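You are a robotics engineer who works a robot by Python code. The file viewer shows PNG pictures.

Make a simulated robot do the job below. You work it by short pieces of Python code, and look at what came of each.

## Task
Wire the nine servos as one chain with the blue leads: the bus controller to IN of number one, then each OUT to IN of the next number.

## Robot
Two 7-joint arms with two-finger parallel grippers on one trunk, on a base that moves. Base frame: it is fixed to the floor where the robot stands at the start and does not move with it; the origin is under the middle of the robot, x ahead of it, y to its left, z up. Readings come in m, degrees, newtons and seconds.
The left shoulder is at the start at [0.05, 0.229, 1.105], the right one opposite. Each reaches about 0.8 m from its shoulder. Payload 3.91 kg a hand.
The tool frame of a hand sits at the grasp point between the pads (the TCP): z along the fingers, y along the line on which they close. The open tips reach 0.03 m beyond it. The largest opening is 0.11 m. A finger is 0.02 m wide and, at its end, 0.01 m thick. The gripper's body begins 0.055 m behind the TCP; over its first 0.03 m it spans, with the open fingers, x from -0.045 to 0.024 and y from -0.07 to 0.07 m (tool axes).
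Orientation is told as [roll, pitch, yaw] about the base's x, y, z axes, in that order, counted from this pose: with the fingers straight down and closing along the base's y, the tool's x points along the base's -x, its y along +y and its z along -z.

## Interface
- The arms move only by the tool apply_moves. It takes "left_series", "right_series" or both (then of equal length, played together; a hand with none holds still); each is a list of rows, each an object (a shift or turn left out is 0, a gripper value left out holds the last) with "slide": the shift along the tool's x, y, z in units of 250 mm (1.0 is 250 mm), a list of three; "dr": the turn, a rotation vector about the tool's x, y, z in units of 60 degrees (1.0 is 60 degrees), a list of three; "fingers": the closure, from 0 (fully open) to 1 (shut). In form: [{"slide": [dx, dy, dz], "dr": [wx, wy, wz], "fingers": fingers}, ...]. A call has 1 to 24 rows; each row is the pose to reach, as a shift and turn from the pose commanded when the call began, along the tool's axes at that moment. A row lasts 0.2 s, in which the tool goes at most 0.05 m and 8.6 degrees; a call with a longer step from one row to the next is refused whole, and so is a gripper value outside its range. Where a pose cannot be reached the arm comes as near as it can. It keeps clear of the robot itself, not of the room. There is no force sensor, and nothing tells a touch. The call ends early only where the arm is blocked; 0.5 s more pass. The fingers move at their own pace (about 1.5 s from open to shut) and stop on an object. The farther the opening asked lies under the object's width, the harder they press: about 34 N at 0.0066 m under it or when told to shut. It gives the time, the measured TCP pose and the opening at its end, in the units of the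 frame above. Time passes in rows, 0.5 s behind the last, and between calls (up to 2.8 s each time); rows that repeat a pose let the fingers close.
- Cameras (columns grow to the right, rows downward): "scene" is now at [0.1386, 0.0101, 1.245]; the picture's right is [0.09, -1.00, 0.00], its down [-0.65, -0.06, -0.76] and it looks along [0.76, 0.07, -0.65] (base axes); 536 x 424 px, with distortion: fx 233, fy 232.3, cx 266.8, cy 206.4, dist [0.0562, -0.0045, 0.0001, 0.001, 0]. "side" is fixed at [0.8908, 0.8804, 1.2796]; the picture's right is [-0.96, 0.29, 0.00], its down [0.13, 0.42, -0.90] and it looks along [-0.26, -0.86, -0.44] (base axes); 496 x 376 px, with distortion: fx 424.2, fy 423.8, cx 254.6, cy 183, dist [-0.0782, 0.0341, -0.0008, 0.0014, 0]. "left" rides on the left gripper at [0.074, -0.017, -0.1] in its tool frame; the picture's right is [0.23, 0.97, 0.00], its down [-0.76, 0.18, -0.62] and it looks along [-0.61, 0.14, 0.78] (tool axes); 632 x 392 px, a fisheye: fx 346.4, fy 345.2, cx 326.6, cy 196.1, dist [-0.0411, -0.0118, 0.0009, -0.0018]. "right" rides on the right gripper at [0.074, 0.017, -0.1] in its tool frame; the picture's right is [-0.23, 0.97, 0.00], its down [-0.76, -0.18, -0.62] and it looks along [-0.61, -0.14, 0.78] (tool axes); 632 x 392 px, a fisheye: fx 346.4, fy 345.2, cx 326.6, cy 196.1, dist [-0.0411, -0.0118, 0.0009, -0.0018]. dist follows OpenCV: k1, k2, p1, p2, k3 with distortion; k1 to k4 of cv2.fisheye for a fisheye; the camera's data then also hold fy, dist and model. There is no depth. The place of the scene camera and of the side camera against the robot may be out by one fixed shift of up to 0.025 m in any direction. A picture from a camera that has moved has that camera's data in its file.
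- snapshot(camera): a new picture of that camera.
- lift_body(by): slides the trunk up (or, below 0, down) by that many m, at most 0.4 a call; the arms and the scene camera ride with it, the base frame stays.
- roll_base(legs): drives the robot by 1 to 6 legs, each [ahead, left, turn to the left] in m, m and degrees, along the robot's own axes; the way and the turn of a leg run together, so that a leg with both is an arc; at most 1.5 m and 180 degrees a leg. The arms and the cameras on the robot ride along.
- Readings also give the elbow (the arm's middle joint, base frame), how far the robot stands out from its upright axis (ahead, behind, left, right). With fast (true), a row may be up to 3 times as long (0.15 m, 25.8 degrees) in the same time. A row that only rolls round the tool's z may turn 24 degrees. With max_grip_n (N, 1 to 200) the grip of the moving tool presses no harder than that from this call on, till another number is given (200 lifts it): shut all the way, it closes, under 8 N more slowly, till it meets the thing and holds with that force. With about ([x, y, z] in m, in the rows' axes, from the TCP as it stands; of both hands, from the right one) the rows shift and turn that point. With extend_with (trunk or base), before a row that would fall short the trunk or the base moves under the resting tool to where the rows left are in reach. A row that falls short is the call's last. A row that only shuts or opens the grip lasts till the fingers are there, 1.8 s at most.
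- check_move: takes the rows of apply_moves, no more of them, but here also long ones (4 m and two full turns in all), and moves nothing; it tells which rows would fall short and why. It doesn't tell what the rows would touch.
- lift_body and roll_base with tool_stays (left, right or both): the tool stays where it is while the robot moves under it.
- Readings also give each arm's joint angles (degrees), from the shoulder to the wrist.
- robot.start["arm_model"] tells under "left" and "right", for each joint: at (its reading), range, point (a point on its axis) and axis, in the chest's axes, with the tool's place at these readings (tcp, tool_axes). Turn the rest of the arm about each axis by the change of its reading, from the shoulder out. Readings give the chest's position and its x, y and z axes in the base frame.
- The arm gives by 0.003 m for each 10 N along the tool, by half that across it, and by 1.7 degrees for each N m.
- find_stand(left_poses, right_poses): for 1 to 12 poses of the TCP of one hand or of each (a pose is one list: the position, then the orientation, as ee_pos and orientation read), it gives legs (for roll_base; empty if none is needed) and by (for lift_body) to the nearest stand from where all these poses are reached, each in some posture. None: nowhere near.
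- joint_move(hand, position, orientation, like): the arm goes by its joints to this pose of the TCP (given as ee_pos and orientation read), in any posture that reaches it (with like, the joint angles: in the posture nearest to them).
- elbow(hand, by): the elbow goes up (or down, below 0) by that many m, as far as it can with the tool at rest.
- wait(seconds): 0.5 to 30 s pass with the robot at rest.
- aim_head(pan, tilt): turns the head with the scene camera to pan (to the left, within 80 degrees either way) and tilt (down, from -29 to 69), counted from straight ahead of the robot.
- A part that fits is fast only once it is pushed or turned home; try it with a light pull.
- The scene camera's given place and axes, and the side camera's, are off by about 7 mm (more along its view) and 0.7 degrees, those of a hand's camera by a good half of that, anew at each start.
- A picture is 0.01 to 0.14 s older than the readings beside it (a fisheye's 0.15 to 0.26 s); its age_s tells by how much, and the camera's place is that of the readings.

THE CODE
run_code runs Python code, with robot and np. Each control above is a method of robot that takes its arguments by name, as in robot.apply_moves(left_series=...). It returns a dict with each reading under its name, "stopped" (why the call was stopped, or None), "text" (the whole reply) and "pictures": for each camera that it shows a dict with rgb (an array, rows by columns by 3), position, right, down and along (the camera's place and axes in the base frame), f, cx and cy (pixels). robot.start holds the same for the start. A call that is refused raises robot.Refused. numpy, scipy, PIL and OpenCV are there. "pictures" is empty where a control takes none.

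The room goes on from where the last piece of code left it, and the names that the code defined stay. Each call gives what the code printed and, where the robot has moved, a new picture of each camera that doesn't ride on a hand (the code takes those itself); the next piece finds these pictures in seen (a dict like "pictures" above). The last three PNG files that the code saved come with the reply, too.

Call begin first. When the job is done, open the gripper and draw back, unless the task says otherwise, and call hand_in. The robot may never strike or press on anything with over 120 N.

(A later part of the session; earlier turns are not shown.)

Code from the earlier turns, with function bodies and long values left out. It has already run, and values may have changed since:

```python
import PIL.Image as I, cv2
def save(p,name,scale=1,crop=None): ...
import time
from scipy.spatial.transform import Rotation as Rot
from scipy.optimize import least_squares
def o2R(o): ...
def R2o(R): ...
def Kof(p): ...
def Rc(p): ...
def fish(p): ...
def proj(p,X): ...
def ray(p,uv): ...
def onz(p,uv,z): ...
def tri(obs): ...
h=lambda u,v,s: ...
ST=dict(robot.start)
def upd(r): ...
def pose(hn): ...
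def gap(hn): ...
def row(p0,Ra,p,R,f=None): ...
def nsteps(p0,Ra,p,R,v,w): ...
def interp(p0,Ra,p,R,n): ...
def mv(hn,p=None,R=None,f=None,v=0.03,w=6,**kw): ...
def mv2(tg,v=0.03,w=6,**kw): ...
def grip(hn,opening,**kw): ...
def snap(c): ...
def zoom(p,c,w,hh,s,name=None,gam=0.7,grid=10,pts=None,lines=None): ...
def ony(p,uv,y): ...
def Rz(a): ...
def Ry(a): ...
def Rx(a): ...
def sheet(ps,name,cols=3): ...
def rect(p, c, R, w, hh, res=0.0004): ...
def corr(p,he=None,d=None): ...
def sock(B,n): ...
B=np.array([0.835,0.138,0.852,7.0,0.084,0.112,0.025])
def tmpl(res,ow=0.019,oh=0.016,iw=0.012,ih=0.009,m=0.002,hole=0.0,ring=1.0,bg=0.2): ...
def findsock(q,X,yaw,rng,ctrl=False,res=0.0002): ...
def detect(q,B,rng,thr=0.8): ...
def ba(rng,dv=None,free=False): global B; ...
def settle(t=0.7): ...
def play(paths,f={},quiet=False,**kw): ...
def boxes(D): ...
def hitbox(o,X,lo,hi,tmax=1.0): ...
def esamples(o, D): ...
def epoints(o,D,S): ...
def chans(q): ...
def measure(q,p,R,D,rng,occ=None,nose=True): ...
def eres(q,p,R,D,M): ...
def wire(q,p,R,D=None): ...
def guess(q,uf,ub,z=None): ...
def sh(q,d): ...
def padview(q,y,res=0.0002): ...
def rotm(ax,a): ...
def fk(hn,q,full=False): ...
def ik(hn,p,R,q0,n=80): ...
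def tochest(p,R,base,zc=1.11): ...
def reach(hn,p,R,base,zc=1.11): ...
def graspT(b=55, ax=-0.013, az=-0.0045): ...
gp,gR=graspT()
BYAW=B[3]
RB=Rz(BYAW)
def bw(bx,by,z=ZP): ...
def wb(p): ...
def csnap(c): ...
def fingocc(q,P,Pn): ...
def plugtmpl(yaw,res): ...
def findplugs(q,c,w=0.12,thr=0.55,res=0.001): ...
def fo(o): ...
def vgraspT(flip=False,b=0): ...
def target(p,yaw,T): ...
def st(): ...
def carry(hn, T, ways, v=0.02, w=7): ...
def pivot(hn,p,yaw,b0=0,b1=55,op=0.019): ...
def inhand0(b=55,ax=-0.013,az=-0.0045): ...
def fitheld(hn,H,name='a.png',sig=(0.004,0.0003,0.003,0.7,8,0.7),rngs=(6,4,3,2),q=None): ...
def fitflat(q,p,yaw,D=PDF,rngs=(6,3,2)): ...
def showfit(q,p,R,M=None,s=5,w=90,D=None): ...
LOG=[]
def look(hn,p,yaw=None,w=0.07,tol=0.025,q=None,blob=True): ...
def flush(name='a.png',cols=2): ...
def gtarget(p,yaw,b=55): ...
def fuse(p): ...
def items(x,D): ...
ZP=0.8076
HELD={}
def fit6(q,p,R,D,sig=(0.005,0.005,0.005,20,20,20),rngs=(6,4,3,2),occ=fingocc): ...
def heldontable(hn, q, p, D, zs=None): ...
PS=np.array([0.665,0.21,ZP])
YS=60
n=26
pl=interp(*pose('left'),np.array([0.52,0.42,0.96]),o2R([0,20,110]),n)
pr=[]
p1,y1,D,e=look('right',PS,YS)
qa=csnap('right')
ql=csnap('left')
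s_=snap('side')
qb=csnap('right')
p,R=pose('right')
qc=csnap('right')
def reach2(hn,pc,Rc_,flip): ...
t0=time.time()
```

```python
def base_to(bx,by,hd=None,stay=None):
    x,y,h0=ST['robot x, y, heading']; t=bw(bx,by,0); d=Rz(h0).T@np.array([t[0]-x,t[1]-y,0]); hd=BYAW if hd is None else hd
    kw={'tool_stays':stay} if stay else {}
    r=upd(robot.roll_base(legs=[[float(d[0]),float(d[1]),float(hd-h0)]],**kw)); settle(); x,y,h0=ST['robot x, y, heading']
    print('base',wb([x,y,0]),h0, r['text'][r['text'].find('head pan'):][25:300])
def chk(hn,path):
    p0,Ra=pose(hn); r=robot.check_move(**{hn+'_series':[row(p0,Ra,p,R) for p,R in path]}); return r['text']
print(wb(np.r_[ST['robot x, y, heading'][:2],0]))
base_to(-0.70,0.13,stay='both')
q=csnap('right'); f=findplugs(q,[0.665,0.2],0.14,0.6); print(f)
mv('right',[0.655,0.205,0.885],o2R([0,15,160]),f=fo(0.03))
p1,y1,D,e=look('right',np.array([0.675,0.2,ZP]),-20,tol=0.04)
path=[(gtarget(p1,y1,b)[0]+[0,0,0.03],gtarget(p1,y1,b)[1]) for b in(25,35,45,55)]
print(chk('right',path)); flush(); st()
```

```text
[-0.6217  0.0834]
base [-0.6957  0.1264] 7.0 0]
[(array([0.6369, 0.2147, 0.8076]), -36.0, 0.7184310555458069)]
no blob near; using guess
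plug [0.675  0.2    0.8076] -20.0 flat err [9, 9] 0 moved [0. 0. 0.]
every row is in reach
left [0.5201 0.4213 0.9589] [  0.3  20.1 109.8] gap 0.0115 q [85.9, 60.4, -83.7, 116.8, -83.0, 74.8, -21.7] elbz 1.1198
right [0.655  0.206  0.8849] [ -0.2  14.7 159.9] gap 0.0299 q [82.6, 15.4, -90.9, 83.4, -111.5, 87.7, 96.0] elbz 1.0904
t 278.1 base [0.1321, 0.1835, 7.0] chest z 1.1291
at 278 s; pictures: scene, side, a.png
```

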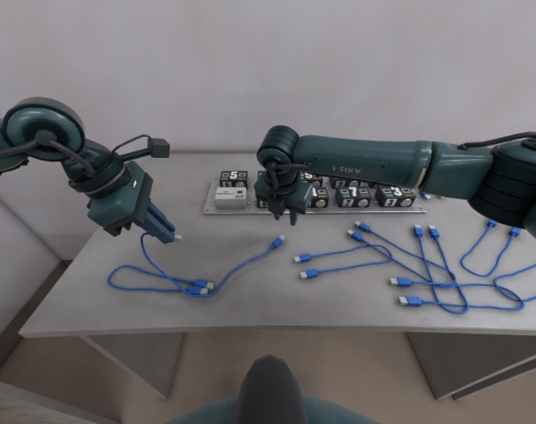

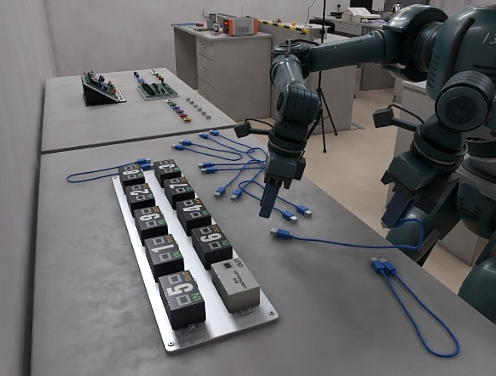

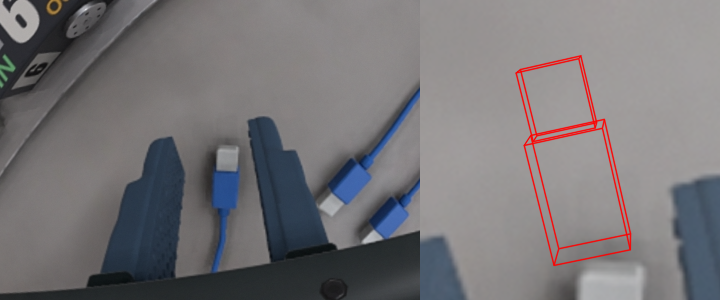

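```python
def hover(hn,p,yaw,b=55,dz=0.025,op=0.028):
    tp,tR=gtarget(p,yaw,b); r=mv(hn,tp+[0,0,dz],tR,f=fo(op),v=0.02)
    return r['ok']
def approach(hn,p,yaw,b=55,op=0.028):
    for k in range(3):
        if not hover(hn,p,yaw,b,op=op): return None
        p1,y1,D,e=look(hn,p,yaw); d=np.linalg.norm((p1-p)[:2]); dy=abs(y1-yaw); p,yaw=p1,y1
        if e>1: return None
        if d<0.004 and dy<5: break
    mv(hn,*gtarget(p,yaw,b),v=0.007); zs=[]
    for k in range(3):
        q=csnap(hn); zs=[q['tp'][2]]; p,yaw,D,e=look(hn,p,yaw,q=q,blob=False); tp,tR=gtarget(p,yaw,b); d=tp-q['tp']; da=np.degrees(Rot.from_matrix(q['tR'].T@tR).magnitude())
        print('  off',d*1000,round(da,1))
        if np.linalg.norm(d)<0.0016 and da<2: break
        if k<2: LOG.pop(); mv(hn,tp,tR,v=0.005)
    return p,yaw,D,zs
p1,y1,D,e=look('right',np.array([0.637,0.2147,ZP]),-36); LOG.clear()
A_=approach('right',p1,y1); flush(); st()
```

```text
plug [0.637  0.2129 0.8087] -38.0 SIDE err [0.49, 0.26] 58 moved [ 0.  -1.8  1.1]
plug [0.639  0.2145 0.8076] -35.9 flat err [0.21, 0.47] 88 moved [ 2.   1.6 -1.1]
plug [0.6385 0.214  0.8076] -36.0 flat err [0.37, 0.69] 88 moved [-0.5 -0.5  0. ]
  off [ 0.5403  0.9262 -0.6899] 0.2
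left [0.5202 0.4213 0.9589] [  0.3  20.1 109.8] gap 0.0115 q [86.6, 60.4, -83.3, 116.8, -82.3, 75.5, -21.6] elbz 1.1158
right [0.6122 0.2318 0.8292] [ -0.3  55.  143.8] gap 0.0279 q [83.5, -7.4, -118.1, 80.6, -130.3, 103.1, 138.6] elbz 1.079
t 282.6 base [0.1321, 0.1835, 7.0] chest z 1.1232
at 283 s; pictures: scene, side, a.png
```

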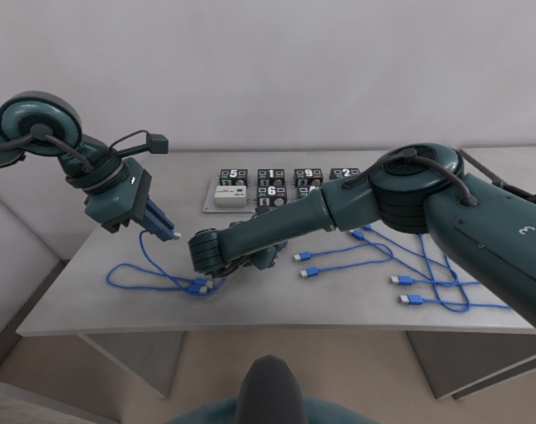

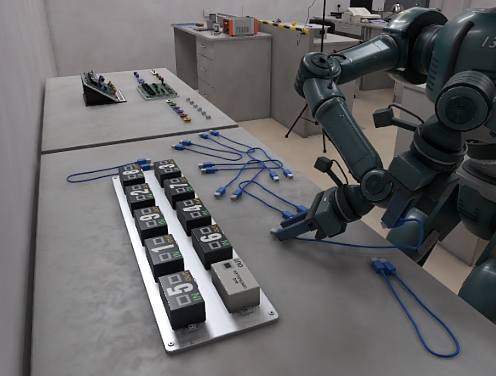

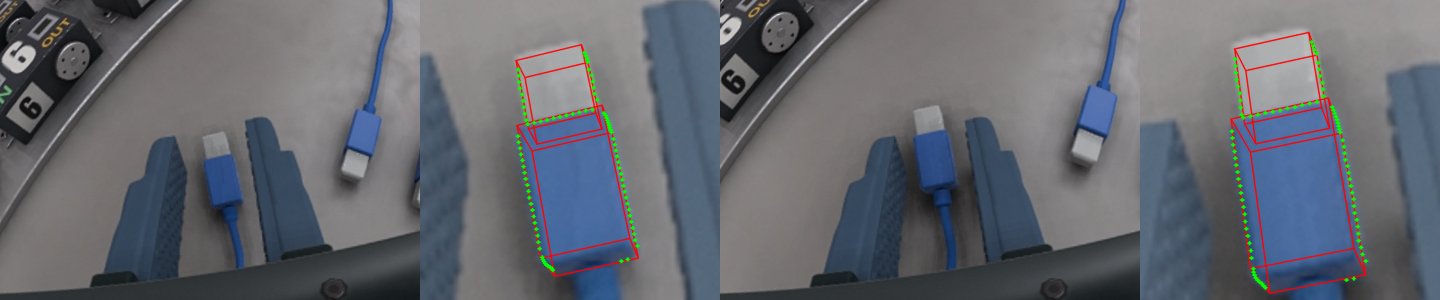

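```python
def take(hn,A_):
    p,yaw,D,zs=A_; q0=csnap(hn); grip(hn,0.0); settle(); q=csnap(hn); heldontable(hn,q,p,D,zs+[q['tp'][2]]); return q0,q
q0,q=take('right',A_); flush()
sheet([zoom(x,(325,150),110,110,6,grid=10) for x in(q0,q)],'b.png',2)
```

```text
held right [ 0.5942 -0.0549 38.4219] a 35.02 dy 0.03 err 0.14 27 gap 0.0138
at 284 s; pictures: scene, side, a.png, b.png
```

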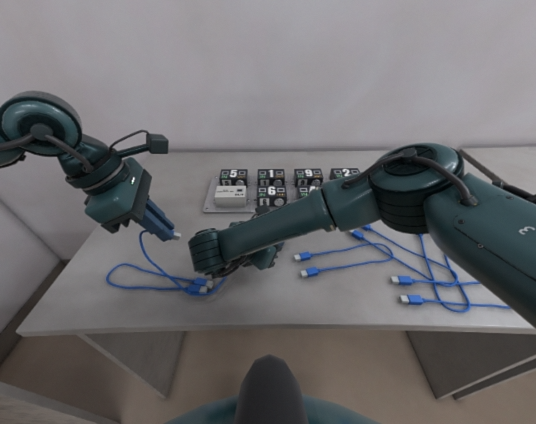

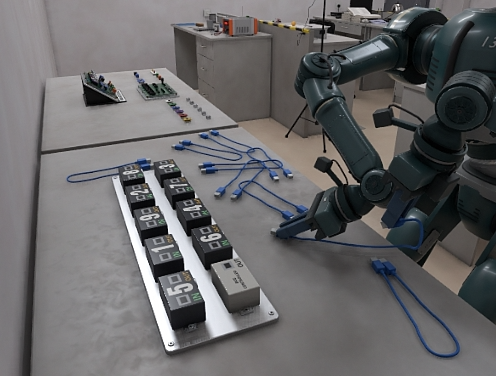

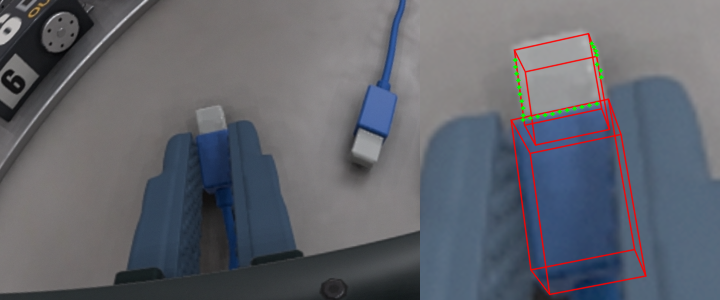

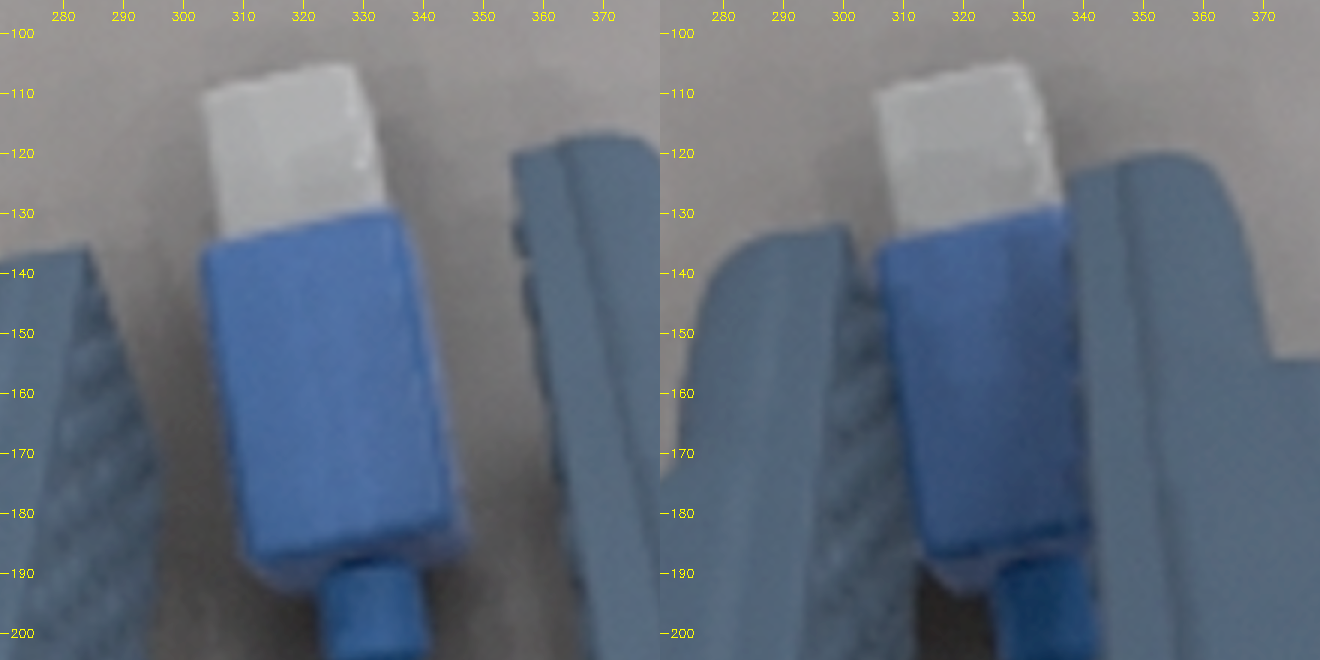

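```python
p,R=pose('right'); mv('right',p+[0,0,0.05],R,v=0.012)
def plugR(az):
    # plug pointing down, its z axis (camera side) toward azimuth az
    z=Rz(az)[:,0]; x=np.array([0,0,-1.]); return np.stack([x,np.cross(z,x),z],1)
def toolfor(hn,pp,RP):
    hp,hR,D=HELD[hn]; R=RP@hR.T; return np.array(pp)-R@hp,R
def basepose(bx,by,hd=None): return np.r_[bw(bx,by)[:2],BYAW if hd is None else hd]
def ikU(hn,p,R,base,zc=1.12,seeds=(-120,0,120)):
    pc,Rc_=tochest(p,R,base,zc); out=[]
    for q7 in seeds:
        q,e,m,el=ik(hn,pc,Rc_,[85,35,-90,90,-100,70,q7],50); out.append((m if e<0.002 else -1000*e,q,el[2]+zc))
    return max(out,key=lambda t:t[0])
for bb in([-0.62,0.1],[-0.62,0.16],[-0.62,0.05]):
    for hn,n,az in(('left','Co',90),('left','Co',-90),('right','1i',180)):
        s,q,ez=ikU(hn,*toolfor(hn,sock(B,n),plugR(BYAW+az)),basepose(*bb)); print(bb,hn,az,round(s),q.round(),round(ez,2))
mv('right',[0.62,0.17,0.93],o2R([0,10,170]),v=0.02); st()
```

```text
[-0.62, 0.1] left 90 47 [ 77.  33. -83.  66. -68.  68. 116.] 1.06
[-0.62, 0.1] left -90 14 [  88.   -8. -111.   38.  -99.  101.  -44.] 1.1
[-0.62, 0.1] right 180 20 [  87.   -3. -104.   54. -118.   61. -110.] 1.1
[-0.62, 0.16] left 90 49 [ 77.  26. -83.  65. -71.  65. 121.] 1.06
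[-0.62, 0.16] left -90 -23 [  81.  -23. -104.    3. -110.  100.  -58.] 1.08
[-0.62, 0.16] right 180 31 [  88.    8. -104.   65. -119.   60. -109.] 1.1
[-0.62, 0.05] left 90 45 [ 77.  38. -83.  65. -66.  70. 110.] 1.06
[-0.62, 0.05] left -90 17 [  91.    2. -114.   50.  -98.   98.  -42.] 1.12
[-0.62, 0.05] right 180 9 [  84.  -14. -102.   40. -118.   61. -114.] 1.09
left [0.5202 0.4213 0.9589] [  0.3  20.1 109.8] gap 0.0115 q [86.9, 60.3, -83.1, 116.8, -82.0, 75.8, -21.5] elbz 1.114
right [0.62   0.1709 0.9304] [  0.   10.  170.1] gap 0.0138 q [93.7, 24.9, -95.4, 96.5, -97.1, 85.6, 88.9] elbz 1.1384
t 289.0 base [0.1321, 0.1835, 7.0] chest z 1.1204
at 289 s; pictures: scene, side
```

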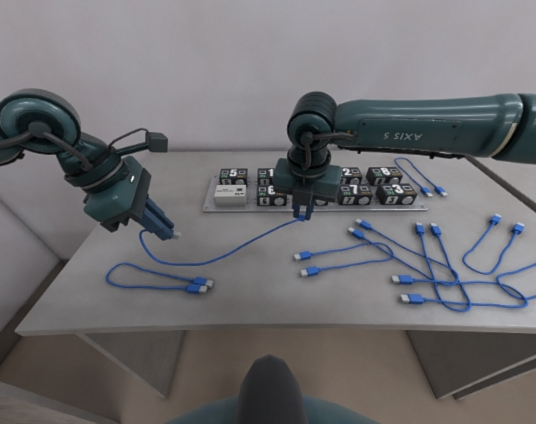

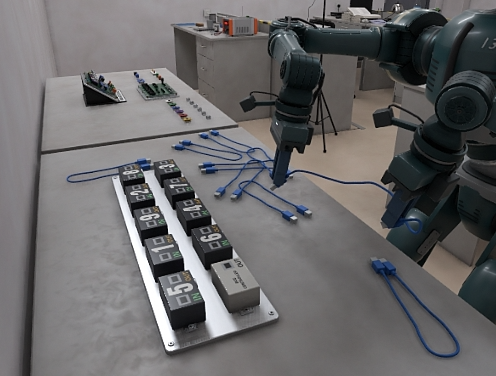

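```python
def plugpose(hn):
    p,R=pose(hn); hp,hR,D=HELD[hn]; return p+R@hp,R@hR
def ypath(hn,ways,v=0.02,w=7,n=None):
    # ways: (plug position, tool yaw, tool pitch), yaw unwrapped
    hp=HELD[hn][0] if hn in HELD else np.array([0,0,0.038]); path=[]
    for k,((pa,ya,ba),(pb,yb,bb)) in enumerate(zip(ways[:-1],ways[1:])):
        pa=np.array(pa);pb=np.array(pb); m=n[k] if n else max(1,int(np.ceil(max(np.linalg.norm(pb-pa)/v,np.hypot(yb-ya,bb-ba)/w))))
        for i in range(m):
            t=(i+1)/m; R=o2R([0,ba+(bb-ba)*t,ya+(yb-ya)*t]); path.append((pa+(pb-pa)*t-R@hp,R))
    return path
def now(hn,ref):
    p,R=pose(hn); o=R2o(R); hp=HELD[hn][0] if hn in HELD else np.array([0,0,0.038])
    return (p+R@hp,ref+(o[2]-ref+180)%360-180,o[1])
PLp=np.array([0.60,0.40,1.03]); PRp=np.array([0.62,0.13,1.03])
play({'left':ypath('left',[now('left',110),(PLp,110,25)],n=[10]),'right':ypath('right',[now('right',-190),(PRp,-190,25)],n=[10])})
ims=[snap('side')['rgb'],snap('scene')['rgb'][:376,:496]]
play({'right':ypath('right',[(PRp,-190,25),(PRp,-90,30),(PRp,-30,10),(PRp,7,-10)])})
ims+=[snap('side')['rgb'],snap('scene')['rgb'][:376,:496]]
play({'left':ypath('left',[(PLp,110,25),(PLp,200,15),(PLp,277,-10)])})
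sheet(ims,'a.png',4); st()
```

```text
SHORT right 0.0034 0.3
left [0.6014 0.4032 1.0653] [ -0.2  -9.8 -83.5] gap 0.0115 q [103.3, 38.9, -85.6, 88.4, -73.3, 95.5, 141.8] elbz 1.1812
right [0.6145 0.1306 1.0687] [ -0.1 -10.    7.2] gap 0.0138 q [103.6, 32.3, -83.3, 98.3, -85.7, 98.0, -113.6] elbz 1.1883
t 306.5 base [0.1321, 0.1835, 7.0] chest z 1.1218
at 306 s; pictures: scene, side, a.png
```

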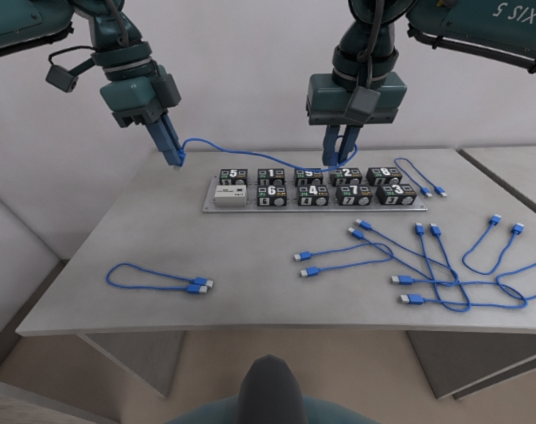

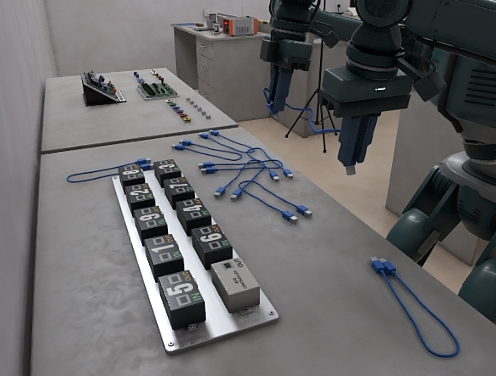

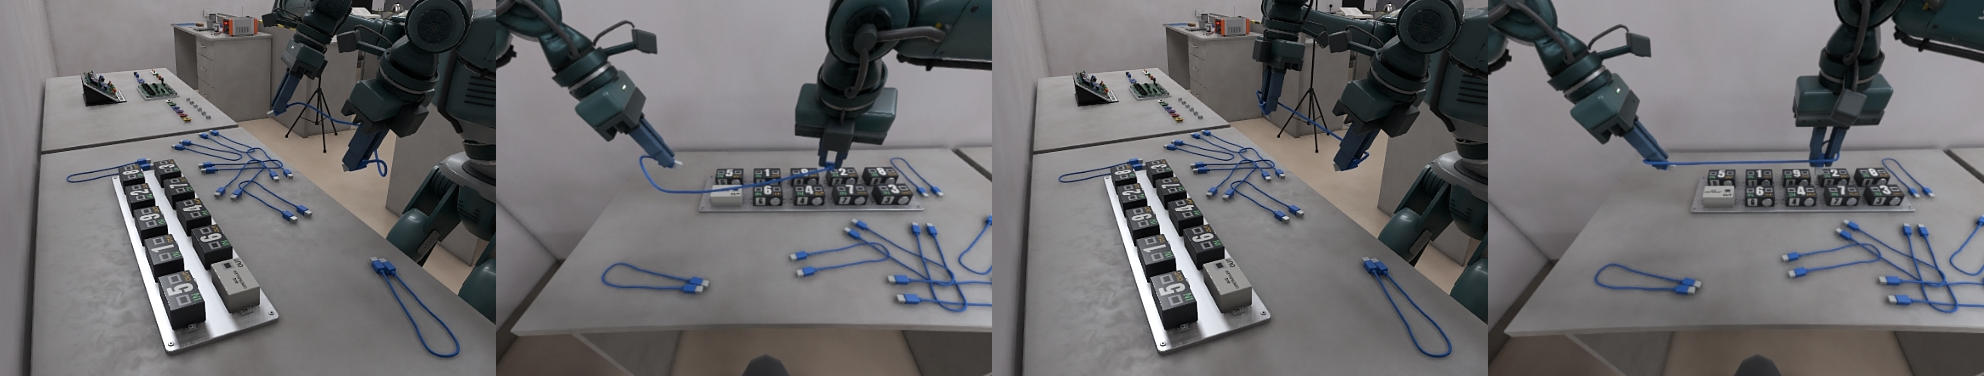

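```python
def checkheld(hn,q=None,sig=(0.002,0.0005,0.0003,0.01,1.0,0.5),keep=False):
    q=q or csnap(hn); hp,hR,D=HELD[hn]; p,R,e,M=fit6(q,q['tp']+q['tR']@hp,q['tR']@hR,D,sig,(3,2,2))
    H=(q['tR'].T@(p-q['tp']),q['tR'].T@R); print('check',hn,'shift',hR.T@(H[0]-hp)*1000,'rot',Rot.from_matrix(hR.T@H[1]).as_rotvec(degrees=True).round(1),'err',round(e,2),len(M),'gap',q['gap'])
    LOG.append(np.hstack([q['rgb'][:300,110:530],cv2.resize(showfit(q,q['tp']+q['tR']@hp,q['tR']@hR,M,s=3,w=100,D=D),(300,300))]))
    if keep: HELD[hn]=(H[0],H[1],D)
PLp=np.array([0.61,0.35,1.03])
play({'left':ypath('left',[now('left',277),(PLp,277,-10)])})
checkheld('left'); checkheld('right'); flush()
zoom(snap('scene'),(280,150),240,140,5,'b.png',grid=0);
```

```text
check left shift [-0.2013  0.0491  0.0098] rot [-0.   0.3  0.1] err 0.24 33 gap 0.0115
check right shift [-0.2289  0.4267  0.0854] rot [-0. -1.  0.] err 0.21 26 gap 0.0138
at 308 s; pictures: scene, side, a.png, b.png
```

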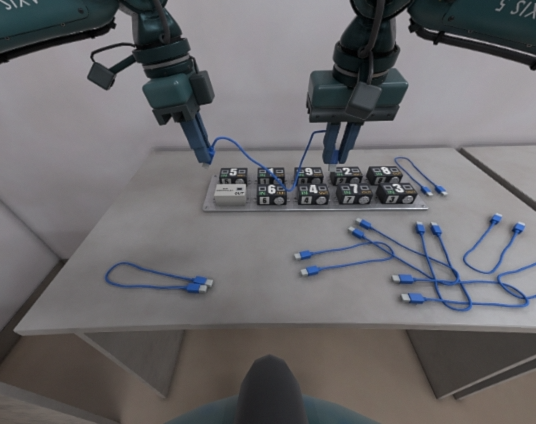

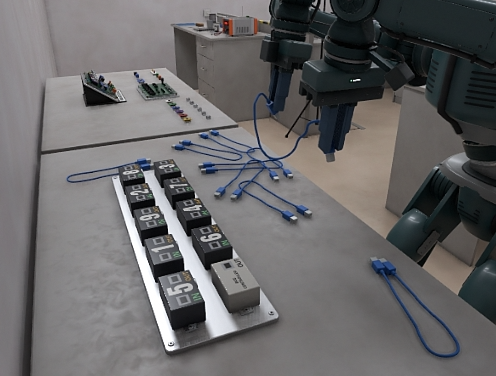

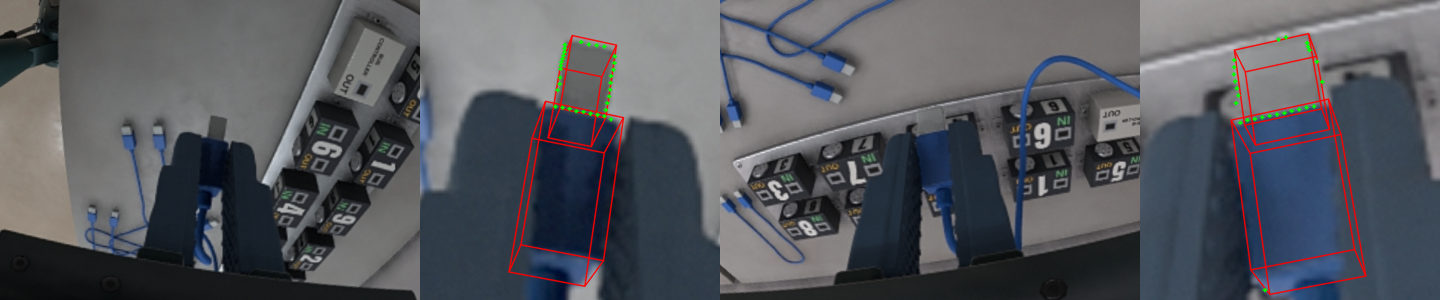

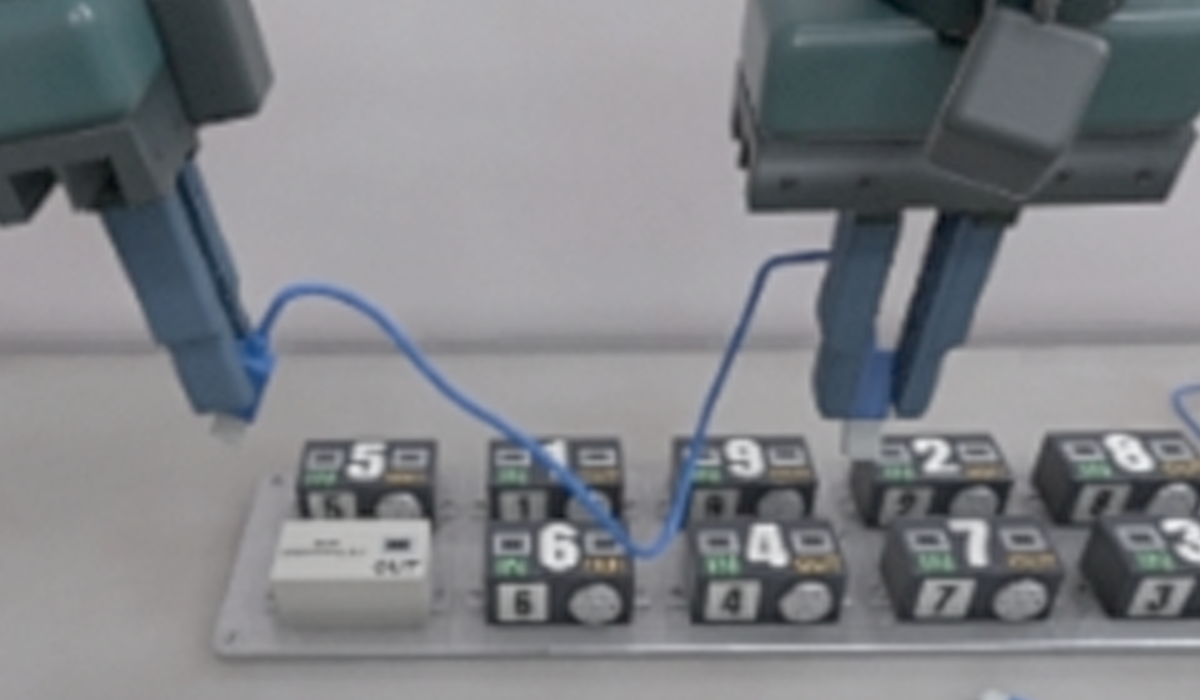

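```python
def tmpl(res,ow=0.0204,oh=0.0186,iw=0.0127,ih=0.0088,m=0.002,hole=0.0,ring=1.0,bg=0.15):
    nx=int(round((ow+2*m)/res))|1; ny=int(round((oh+2*m)/res))|1
    u=(np.arange(nx)-(nx-1)/2)*res; v=(np.arange(ny)-(ny-1)/2)*res; U,V=np.meshgrid(u,v)
    bx=lambda w,hh:np.clip((w/2-abs(U))/res+.5,0,1)*np.clip((hh/2-abs(V))/res+.5,0,1)
    t=bg+(ring-bg)*bx(ow,oh)+(hole-ring)*bx(iw,ih)
    return cv2.GaussianBlur(t.astype(np.float32),(0,0),0.0005/res)
FILLED=set()
def moved(q,d):
    dR=cv2.Rodrigues(np.array(d[3:],float))[0]; c=q['tp']; r=dict(q); C=dR@Rc(q)
    r.update(position=c+dR@(q['position']-c)+d[:3],right=C[:,0],down=C[:,1],along=C[:,2],tp=c+d[:3],tR=dR@q['tR']); return r
def boardfix(q,rng=0.006,verbose=True,setst=True,sxy=0.003):
    d=np.zeros(6); sg=np.r_[sxy,sxy,0.0006,np.radians([0.08,0.08,0.3])]
    for r_ in(rng,0.002):
        qq=moved(q,d); ob=[o for o in detect(qq,B,r_,0.86) if o[0] not in FILLED]
        if not ob: print('no sockets seen'); return q,[]
        X=np.array([sock(B,o[0]) for o in ob]); U=np.array([o[1] for o in ob])
        s=least_squares(lambda d:np.r_[(proj(moved(q,d),X)-U).ravel()/0.15,d/sg],d,loss='soft_l1',x_scale=sg); d=s.x
    qq=moved(q,d); e=proj(qq,X)-U
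    if verbose: print('fix',np.round(d[:3]*1000,1),np.degrees(d[3:]).round(2),[o[0] for o in ob],'rms',np.sqrt((e**2).mean()).round(2))
    if setst: ST[q['cam']+'_ee_pos']=list(qq['tp']); ST[q['cam']+'_orientation']=list(R2o(qq['tR']))
    return qq,[o[0] for o in ob]
def plugin(q,hn,n):
    # nose tip relative to socket (board axes), tilt and turn
    hp,hR,D=HELD[hn]; p=q['tp']+q['tR']@hp; R=q['tR']@hR; tip=RB.T@(p+R[:,0]*D['l']-sock(B,n)); ax=RB.T@R[:,0]; z=RB.T@R[:,2]
    return tip*1000,np.degrees(ax[:2]),(np.degrees(np.arctan2(z[1],z[0]))+45)%90-45
def sockwire(q,n):
    L=[]
    for w,hh in((0.0127,0.0088),(0.0204,0.0186)):
        u=proj(q,[sock(B,n)+RB@np.array([a*hh/2,b*w/2,0]) for a,b in((1,1),(1,-1),(-1,-1),(-1,1))]); L+=[(u[i],u[i-1]) for i in range(4)]
    return L
def see(hn,n,log=True,rng=0.006):
    q,ob=boardfix(csnap(hn),rng); tip,tilt,turn=plugin(q,hn,n); print('  tip',tip.round(2),'tilt',tilt.round(2),'turn',round(turn,2),'gap',q['gap'])
    if log:
        hp,hR,D=HELD[hn]; c=(proj(q,q['tp']+q['tR']@hp)[0]+proj(q,sock(B,n))[0])/2
        LOG.append(np.hstack([q['rgb'][:300,110:530],zoom(q,c,100,100,3,grid=0),zoom(q,c,100,100,3,grid=0,lines=sockwire(q,n)+wire(q,q['tp']+q['tR']@hp,q['tR']@hR,D)[12:])]))
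    return q,tip,ob
def above(hn,n,hgt,az,off=(0,0)): return toolfor(hn,sock(B,n)+RB@np.array([off[0],off[1],hgt+HELD[hn][2]['l']]),plugR(BYAW+az))
base_to(-0.62,0.14)
mv2({'left':above('left','Co',0.08,90),'right':above('right','4i',0.12,180,(0,-0.03))},v=0.02)
mv2({'left':above('left','Co',0.02,90),'right':above('right','4i',0.09,180,(0,-0.03))},v=0.015)
q,tip,ob=see('left','Co',rng=0.01); save(q,'b.png',2); flush(cols=1)
```

```text
base [-0.621   0.1403] 6.9 0]
fix [ 0.2  0.1 -0.2] [0.01 0.01 0.07] ['5i', '5o', '1i', '1o'] rms 0.02
  tip [ 0.46 -0.33 19.57] tilt [ 0.32 -0.29] turn -0.02 gap 0.0115
at 315 s; pictures: scene, side, b.png, a.png
```

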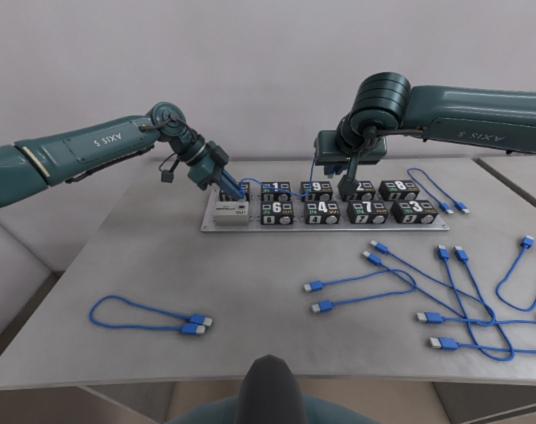

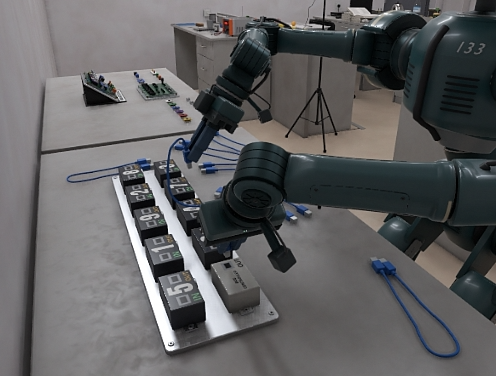

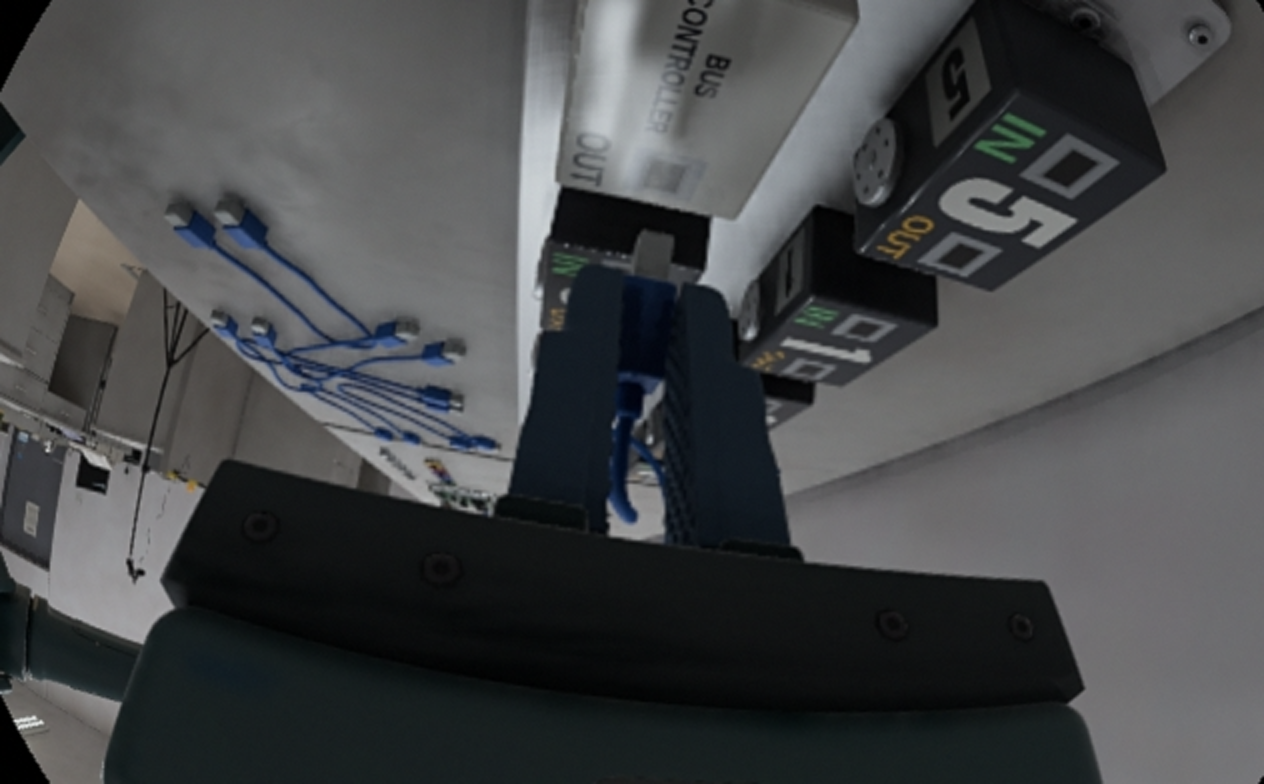

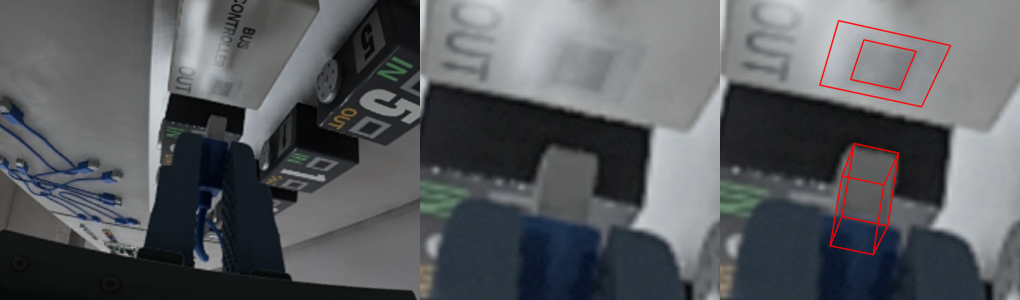

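```python
def rel(hn,d,n=None,v=0.003,f=None,wait=0.7):
    p,R=pose(hn); d=RB@np.array(d,float); n=n or max(1,int(np.ceil(np.linalg.norm(d)/v)))
    r=upd(robot.apply_moves(**{hn+'_series':[row(p,R,p+d*(i+1)/n,R,f) for i in range(n)]})); settle(wait); return r
mv('left',*above('left','Co',0.008,90),v=0.004); q,tip,ob=see('left','Co')
rel('left',[-tip[0]/1000,-tip[1]/1000,0.0015-tip[2]/1000]); q,tip,ob=see('left','Co')
flush(cols=1)
```

```text
fix [ 0.6 -0.2 -0.5] [-0.    0.01  0.23] ['5i', '5o', '1i', '1o'] rms 0.02
  tip [ 0.22 -0.21  7.02] tilt [-0.25  0.24] turn -0.01 gap 0.0115
fix [0.7 0.9 0.3] [-0.02 -0.01  0.13] ['5i', '5o', '1i', '1o'] rms 0.02
  tip [ 0.43 -0.1   1.64] tilt [-0.28  0.21] turn -0.05 gap 0.0115
at 318 s; pictures: scene, side, a.png
```

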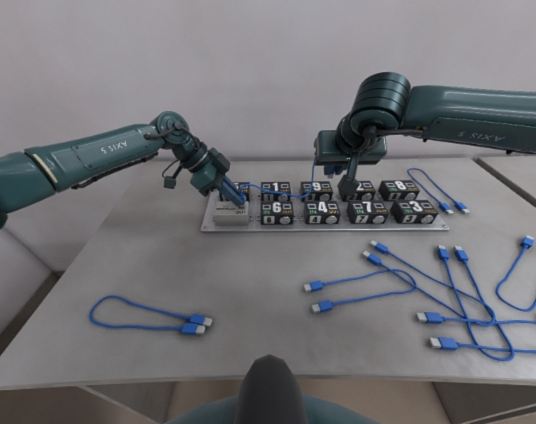

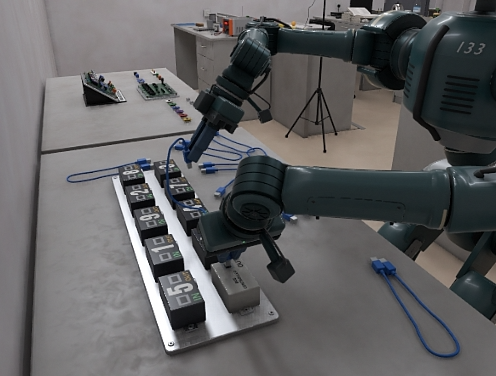

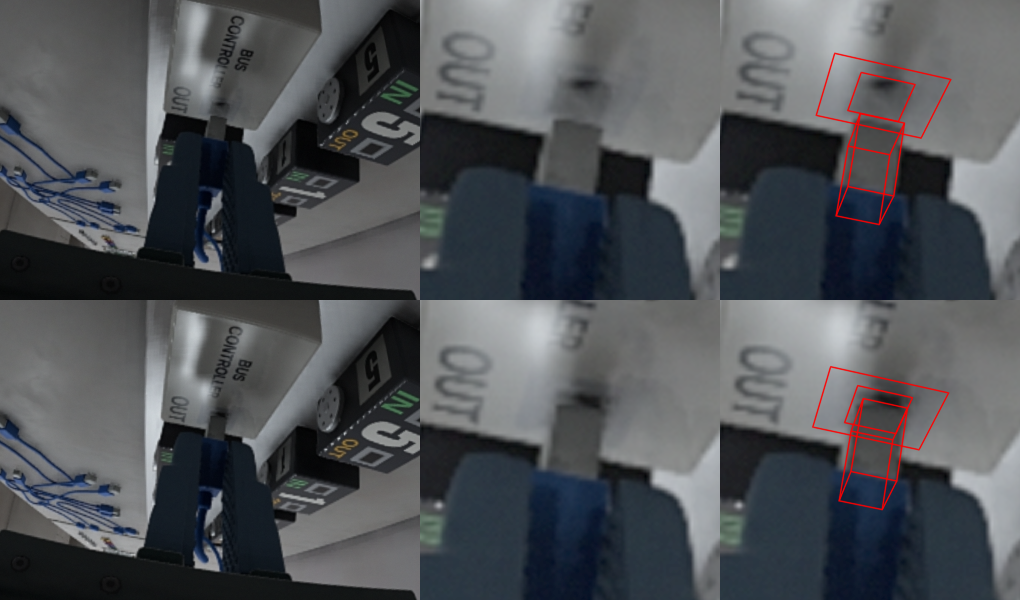

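```python
rel('left',[-0.0003,0,-0.004],v=0.001); q,tip,ob=see('left','Co',rng=0.003)
if tip[2]<-1.5:
    for k in range(2):
        rel('left',[0,0,-0.004],v=0.001); q,tip,ob=see('left','Co',rng=0.003)
flush(cols=1)
```

```text
fix [ 1.7 -0.6  0.1] [-0.01 -0.    0.12] ['5i', '5o', '1i', '1o'] rms 0.02
  tip [-0.37  0.82 -0.5 ] tilt [-0.21  0.07] turn -0.07 gap 0.0115
at 320 s; pictures: scene, side, a.png
```

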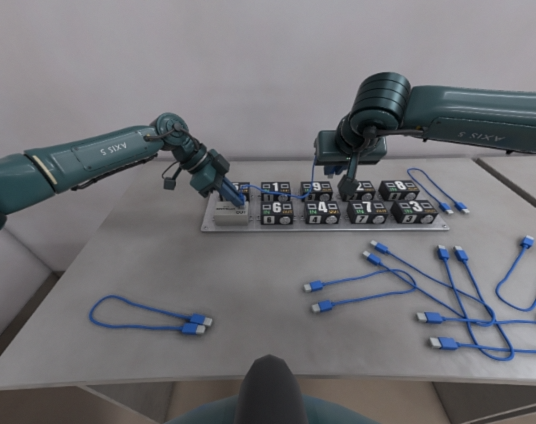

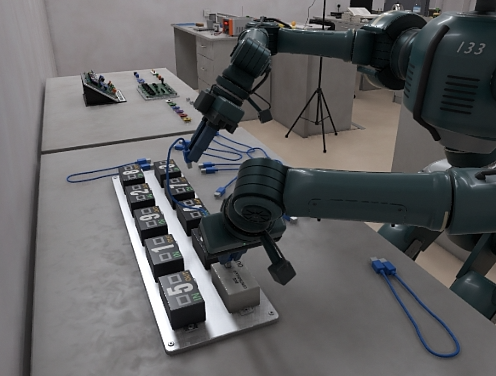

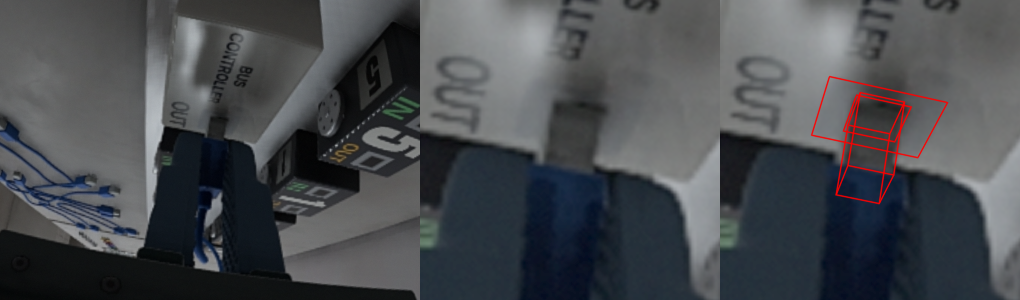

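```python
rel('left',[0,0.0008,-0.002],v=0.001); q,tip,ob=see('left','Co',rng=0.003); checkheld('left',q=csnap('left')); LOG.pop()
flush(cols=1)
```

```text
fix [ 0.9  0.4 -0.4] [0.04 0.01 0.09] ['5i', '5o', '1i', '1o'] rms 0.03
  tip [ 0.35  1.43 -2.43] tilt [0.03 0.06] turn 0.05 gap 0.0115
check left shift [-0.1013  0.1127  0.0277] rot [-0.  -0.4  0.1] err 0.23 28 gap 0.0115
at 321 s; pictures: scene, side, a.png
```

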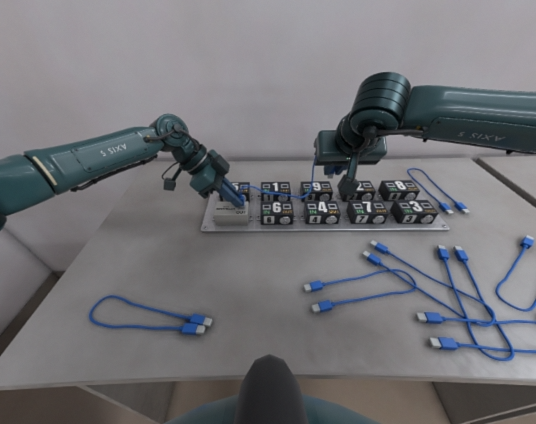

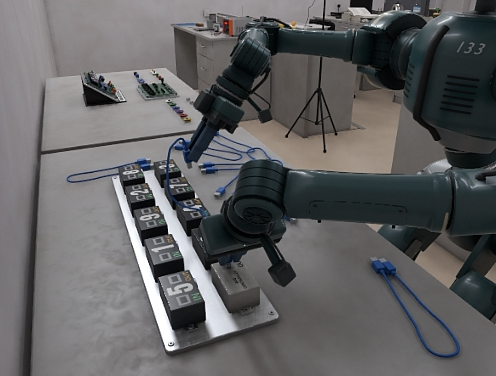

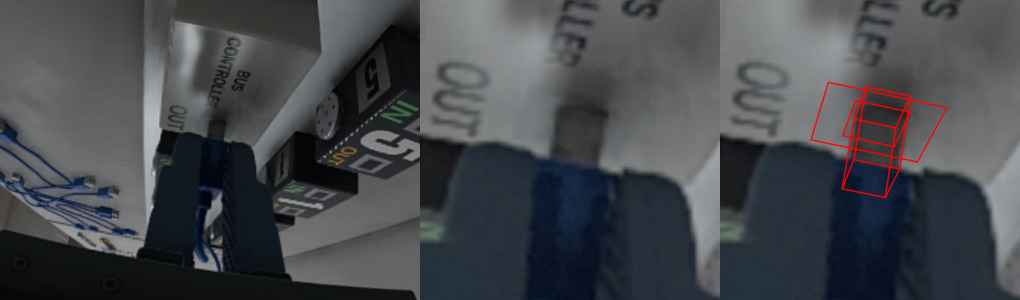

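```python
cz=-4.4
for dz in(3,3,3,2,2):
    rel('left',[0,0,-dz/1000],v=0.001); cz-=dz; print('cmd',round(cz,1)); q,tip,ob=see('left','Co',rng=0.003,log=dz==2)
    if cz-tip[2]<-6: break
checkheld('left'); LOG.pop(); flush(cols=1)
```

```text
cmd -7.4
fix [-0.4  0.4 -0.1] [-0.    0.    0.08] ['5i', '5o', '1i'] rms 0.02
  tip [ 0.36  1.5  -5.42] tilt [0.06 0.02] turn 0.06 gap 0.0115
cmd -10.4
fix [-0.1 -0.2  0.1] [-0.01 -0.    0.04] ['5i', '5o', '1i'] rms 0.01
  tip [ 0.3   1.52 -6.52] tilt [ 0.04 -0.16] turn 0.08 gap 0.0115
cmd -13.4
fix [1.4 0.  0.4] [-0.02 -0.01  0.05] ['5i', '5o', '1i'] rms 0.02
  tip [ 0.25  1.54 -7.44] tilt [ 0.37 -0.36] turn 0.32 gap 0.0115
cmd -15.4
fix [ 0.9  0.3 -0.2] [0.01 0.01 0.11] ['5i', '5o', '1i'] rms 0.01
  tip [ 0.27  1.47 -8.09] tilt [ 0.18 -0.45] turn 0.3 gap 0.0115
check left shift [-0.0896 -0.2155 -0.001 ] rot [-0.   0.1 -0.1] err 0.28 13 gap 0.0115
at 327 s; pictures: scene, side, a.png
```

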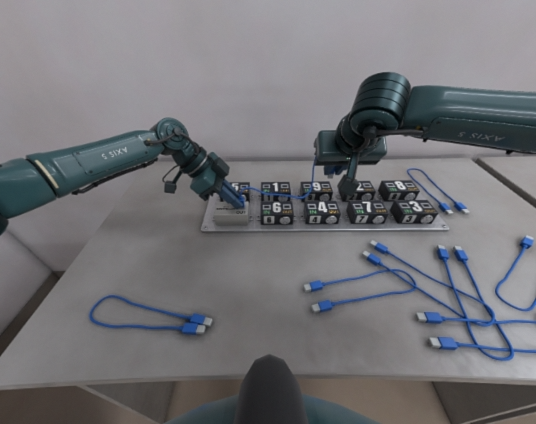

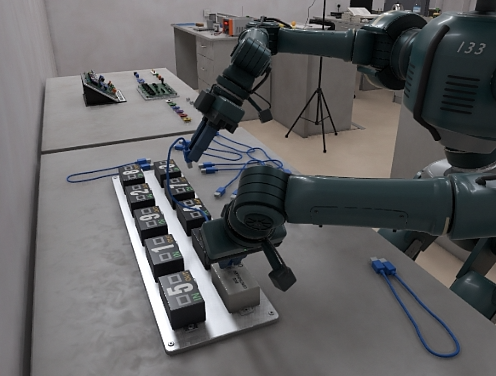

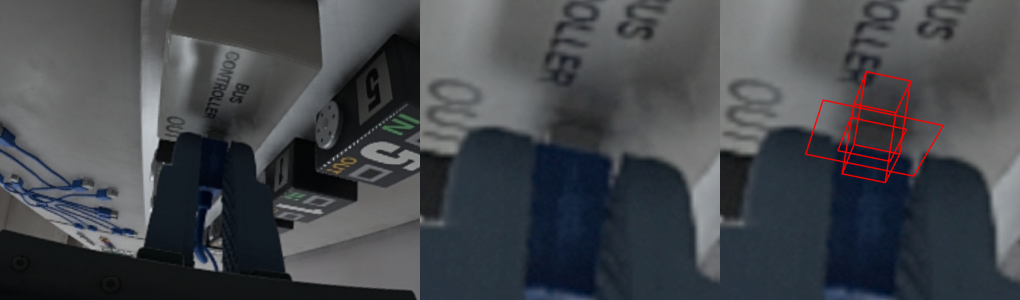

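```python
for k in range(5):
    rel('left',[0,0,-0.002],v=0.001); cz-=2; print('cmd',round(cz,1)); q,tip,ob=see('left','Co',rng=0.003)
    if cz-tip[2]<-12.5 or tip[2]<-11.5: break
checkheld('left'); LOG.pop(); flush(cols=1)
```

```text
cmd -17.4
fix [0.7 0.2 0.1] [-0.02 -0.    0.15] ['5i', '5o', '1i'] rms 0.01
  tip [  0.29   1.53 -11.41] tilt [ 0.11 -0.35] turn 0.25 gap 0.0115
cmd -19.4
fix [ 0.4  0.4 -0.3] [-0.    0.01  0.12] ['5i', '5o', '1i'] rms 0.02
  tip [  0.12   1.62 -11.95] tilt [ 0.26 -0.41] turn 0.42 gap 0.0115
check left shift [-1.0985  0.9356  0.0059] rot [-0.   0.1  0.5] err 0.15 11 gap 0.0115
at 330 s; pictures: scene, side, a.png
```

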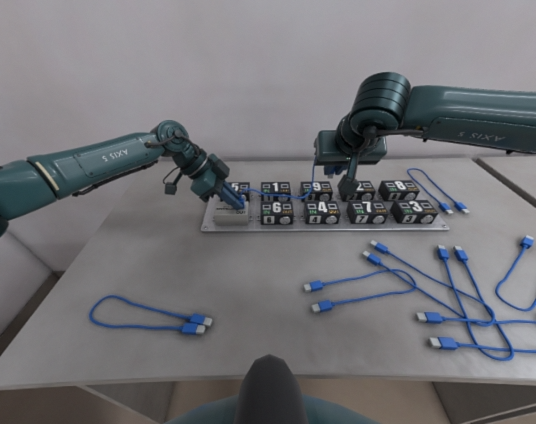

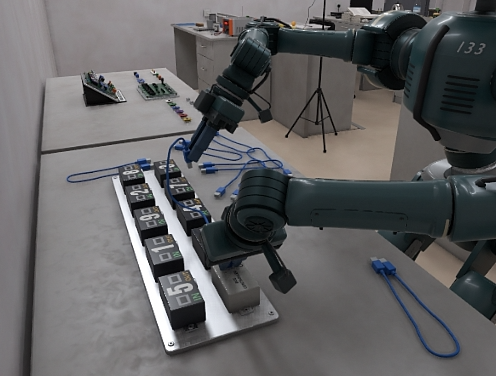

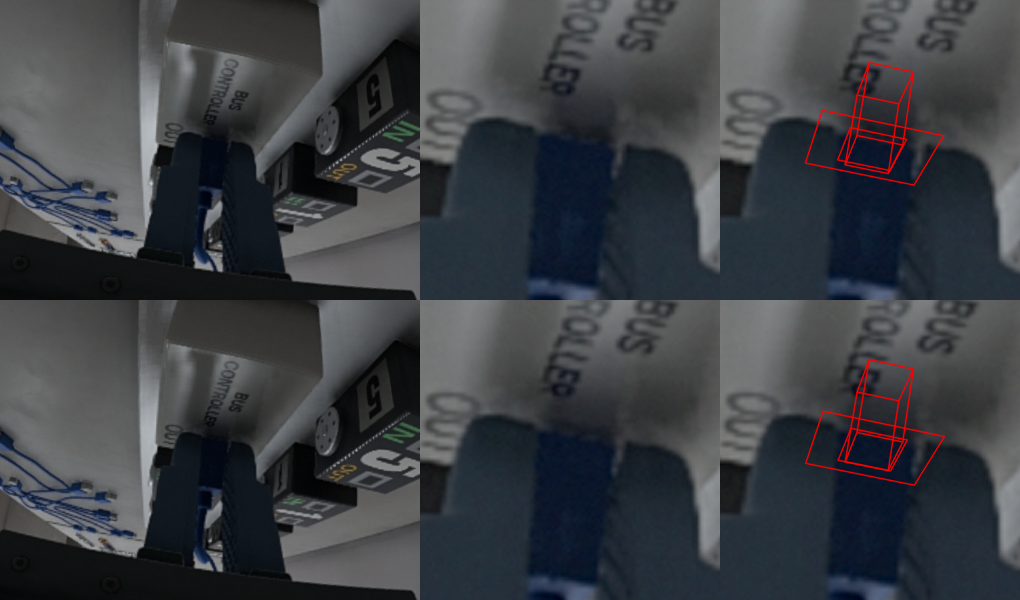

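```python
for dz in(-2,4,3,2,1):
    rel('left',[0,0,dz/1000],v=0.001); cz+=dz; print('cmd',round(cz,1)); q,tip,ob=see('left','Co',rng=0.003,log=dz in(-2,1))
flush(cols=1)
```

```text
cmd -21.4
fix [1.5 0.7 0.2] [-0.03 -0.01  0.14] ['5i', '5o', '1i'] rms 0.02
  tip [  0.2    1.57 -12.04] tilt [ 0.16 -0.58] turn 0.27 gap 0.0115
cmd -17.4
fix [0.9 0.9 0.3] [-0.   -0.01  0.08] ['5i', '5o', '1i'] rms 0.03
  tip [  0.43   1.39 -12.28] tilt [ 0.13 -0.37] turn 0.23 gap 0.0115
cmd -14.4
fix [ 0.9  0.6 -0.7] [0.01 0.01 0.16] ['5i', '5o', '1i'] rms 0.01
  tip [  0.12   1.63 -12.06] tilt [ 0.06 -0.11] turn 0.35 gap 0.0115
cmd -12.4
fix [ 0.6  0.6 -0.3] [0.02 0.01 0.08] ['5i', '5o', '1i'] rms 0.02
  tip [  0.32   1.47 -12.26] tilt [ 0.27 -0.09] turn 0.4 gap 0.0115
cmd -11.4
fix [ 0.7  0.8 -0.1] [-0.01  0.    0.12] ['5i', '5o', '1i'] rms 0.01
  tip [  0.19   1.58 -12.1 ] tilt [0.05 0.02] turn 0.34 gap 0.0115
at 336 s; pictures: scene, side, a.png
```

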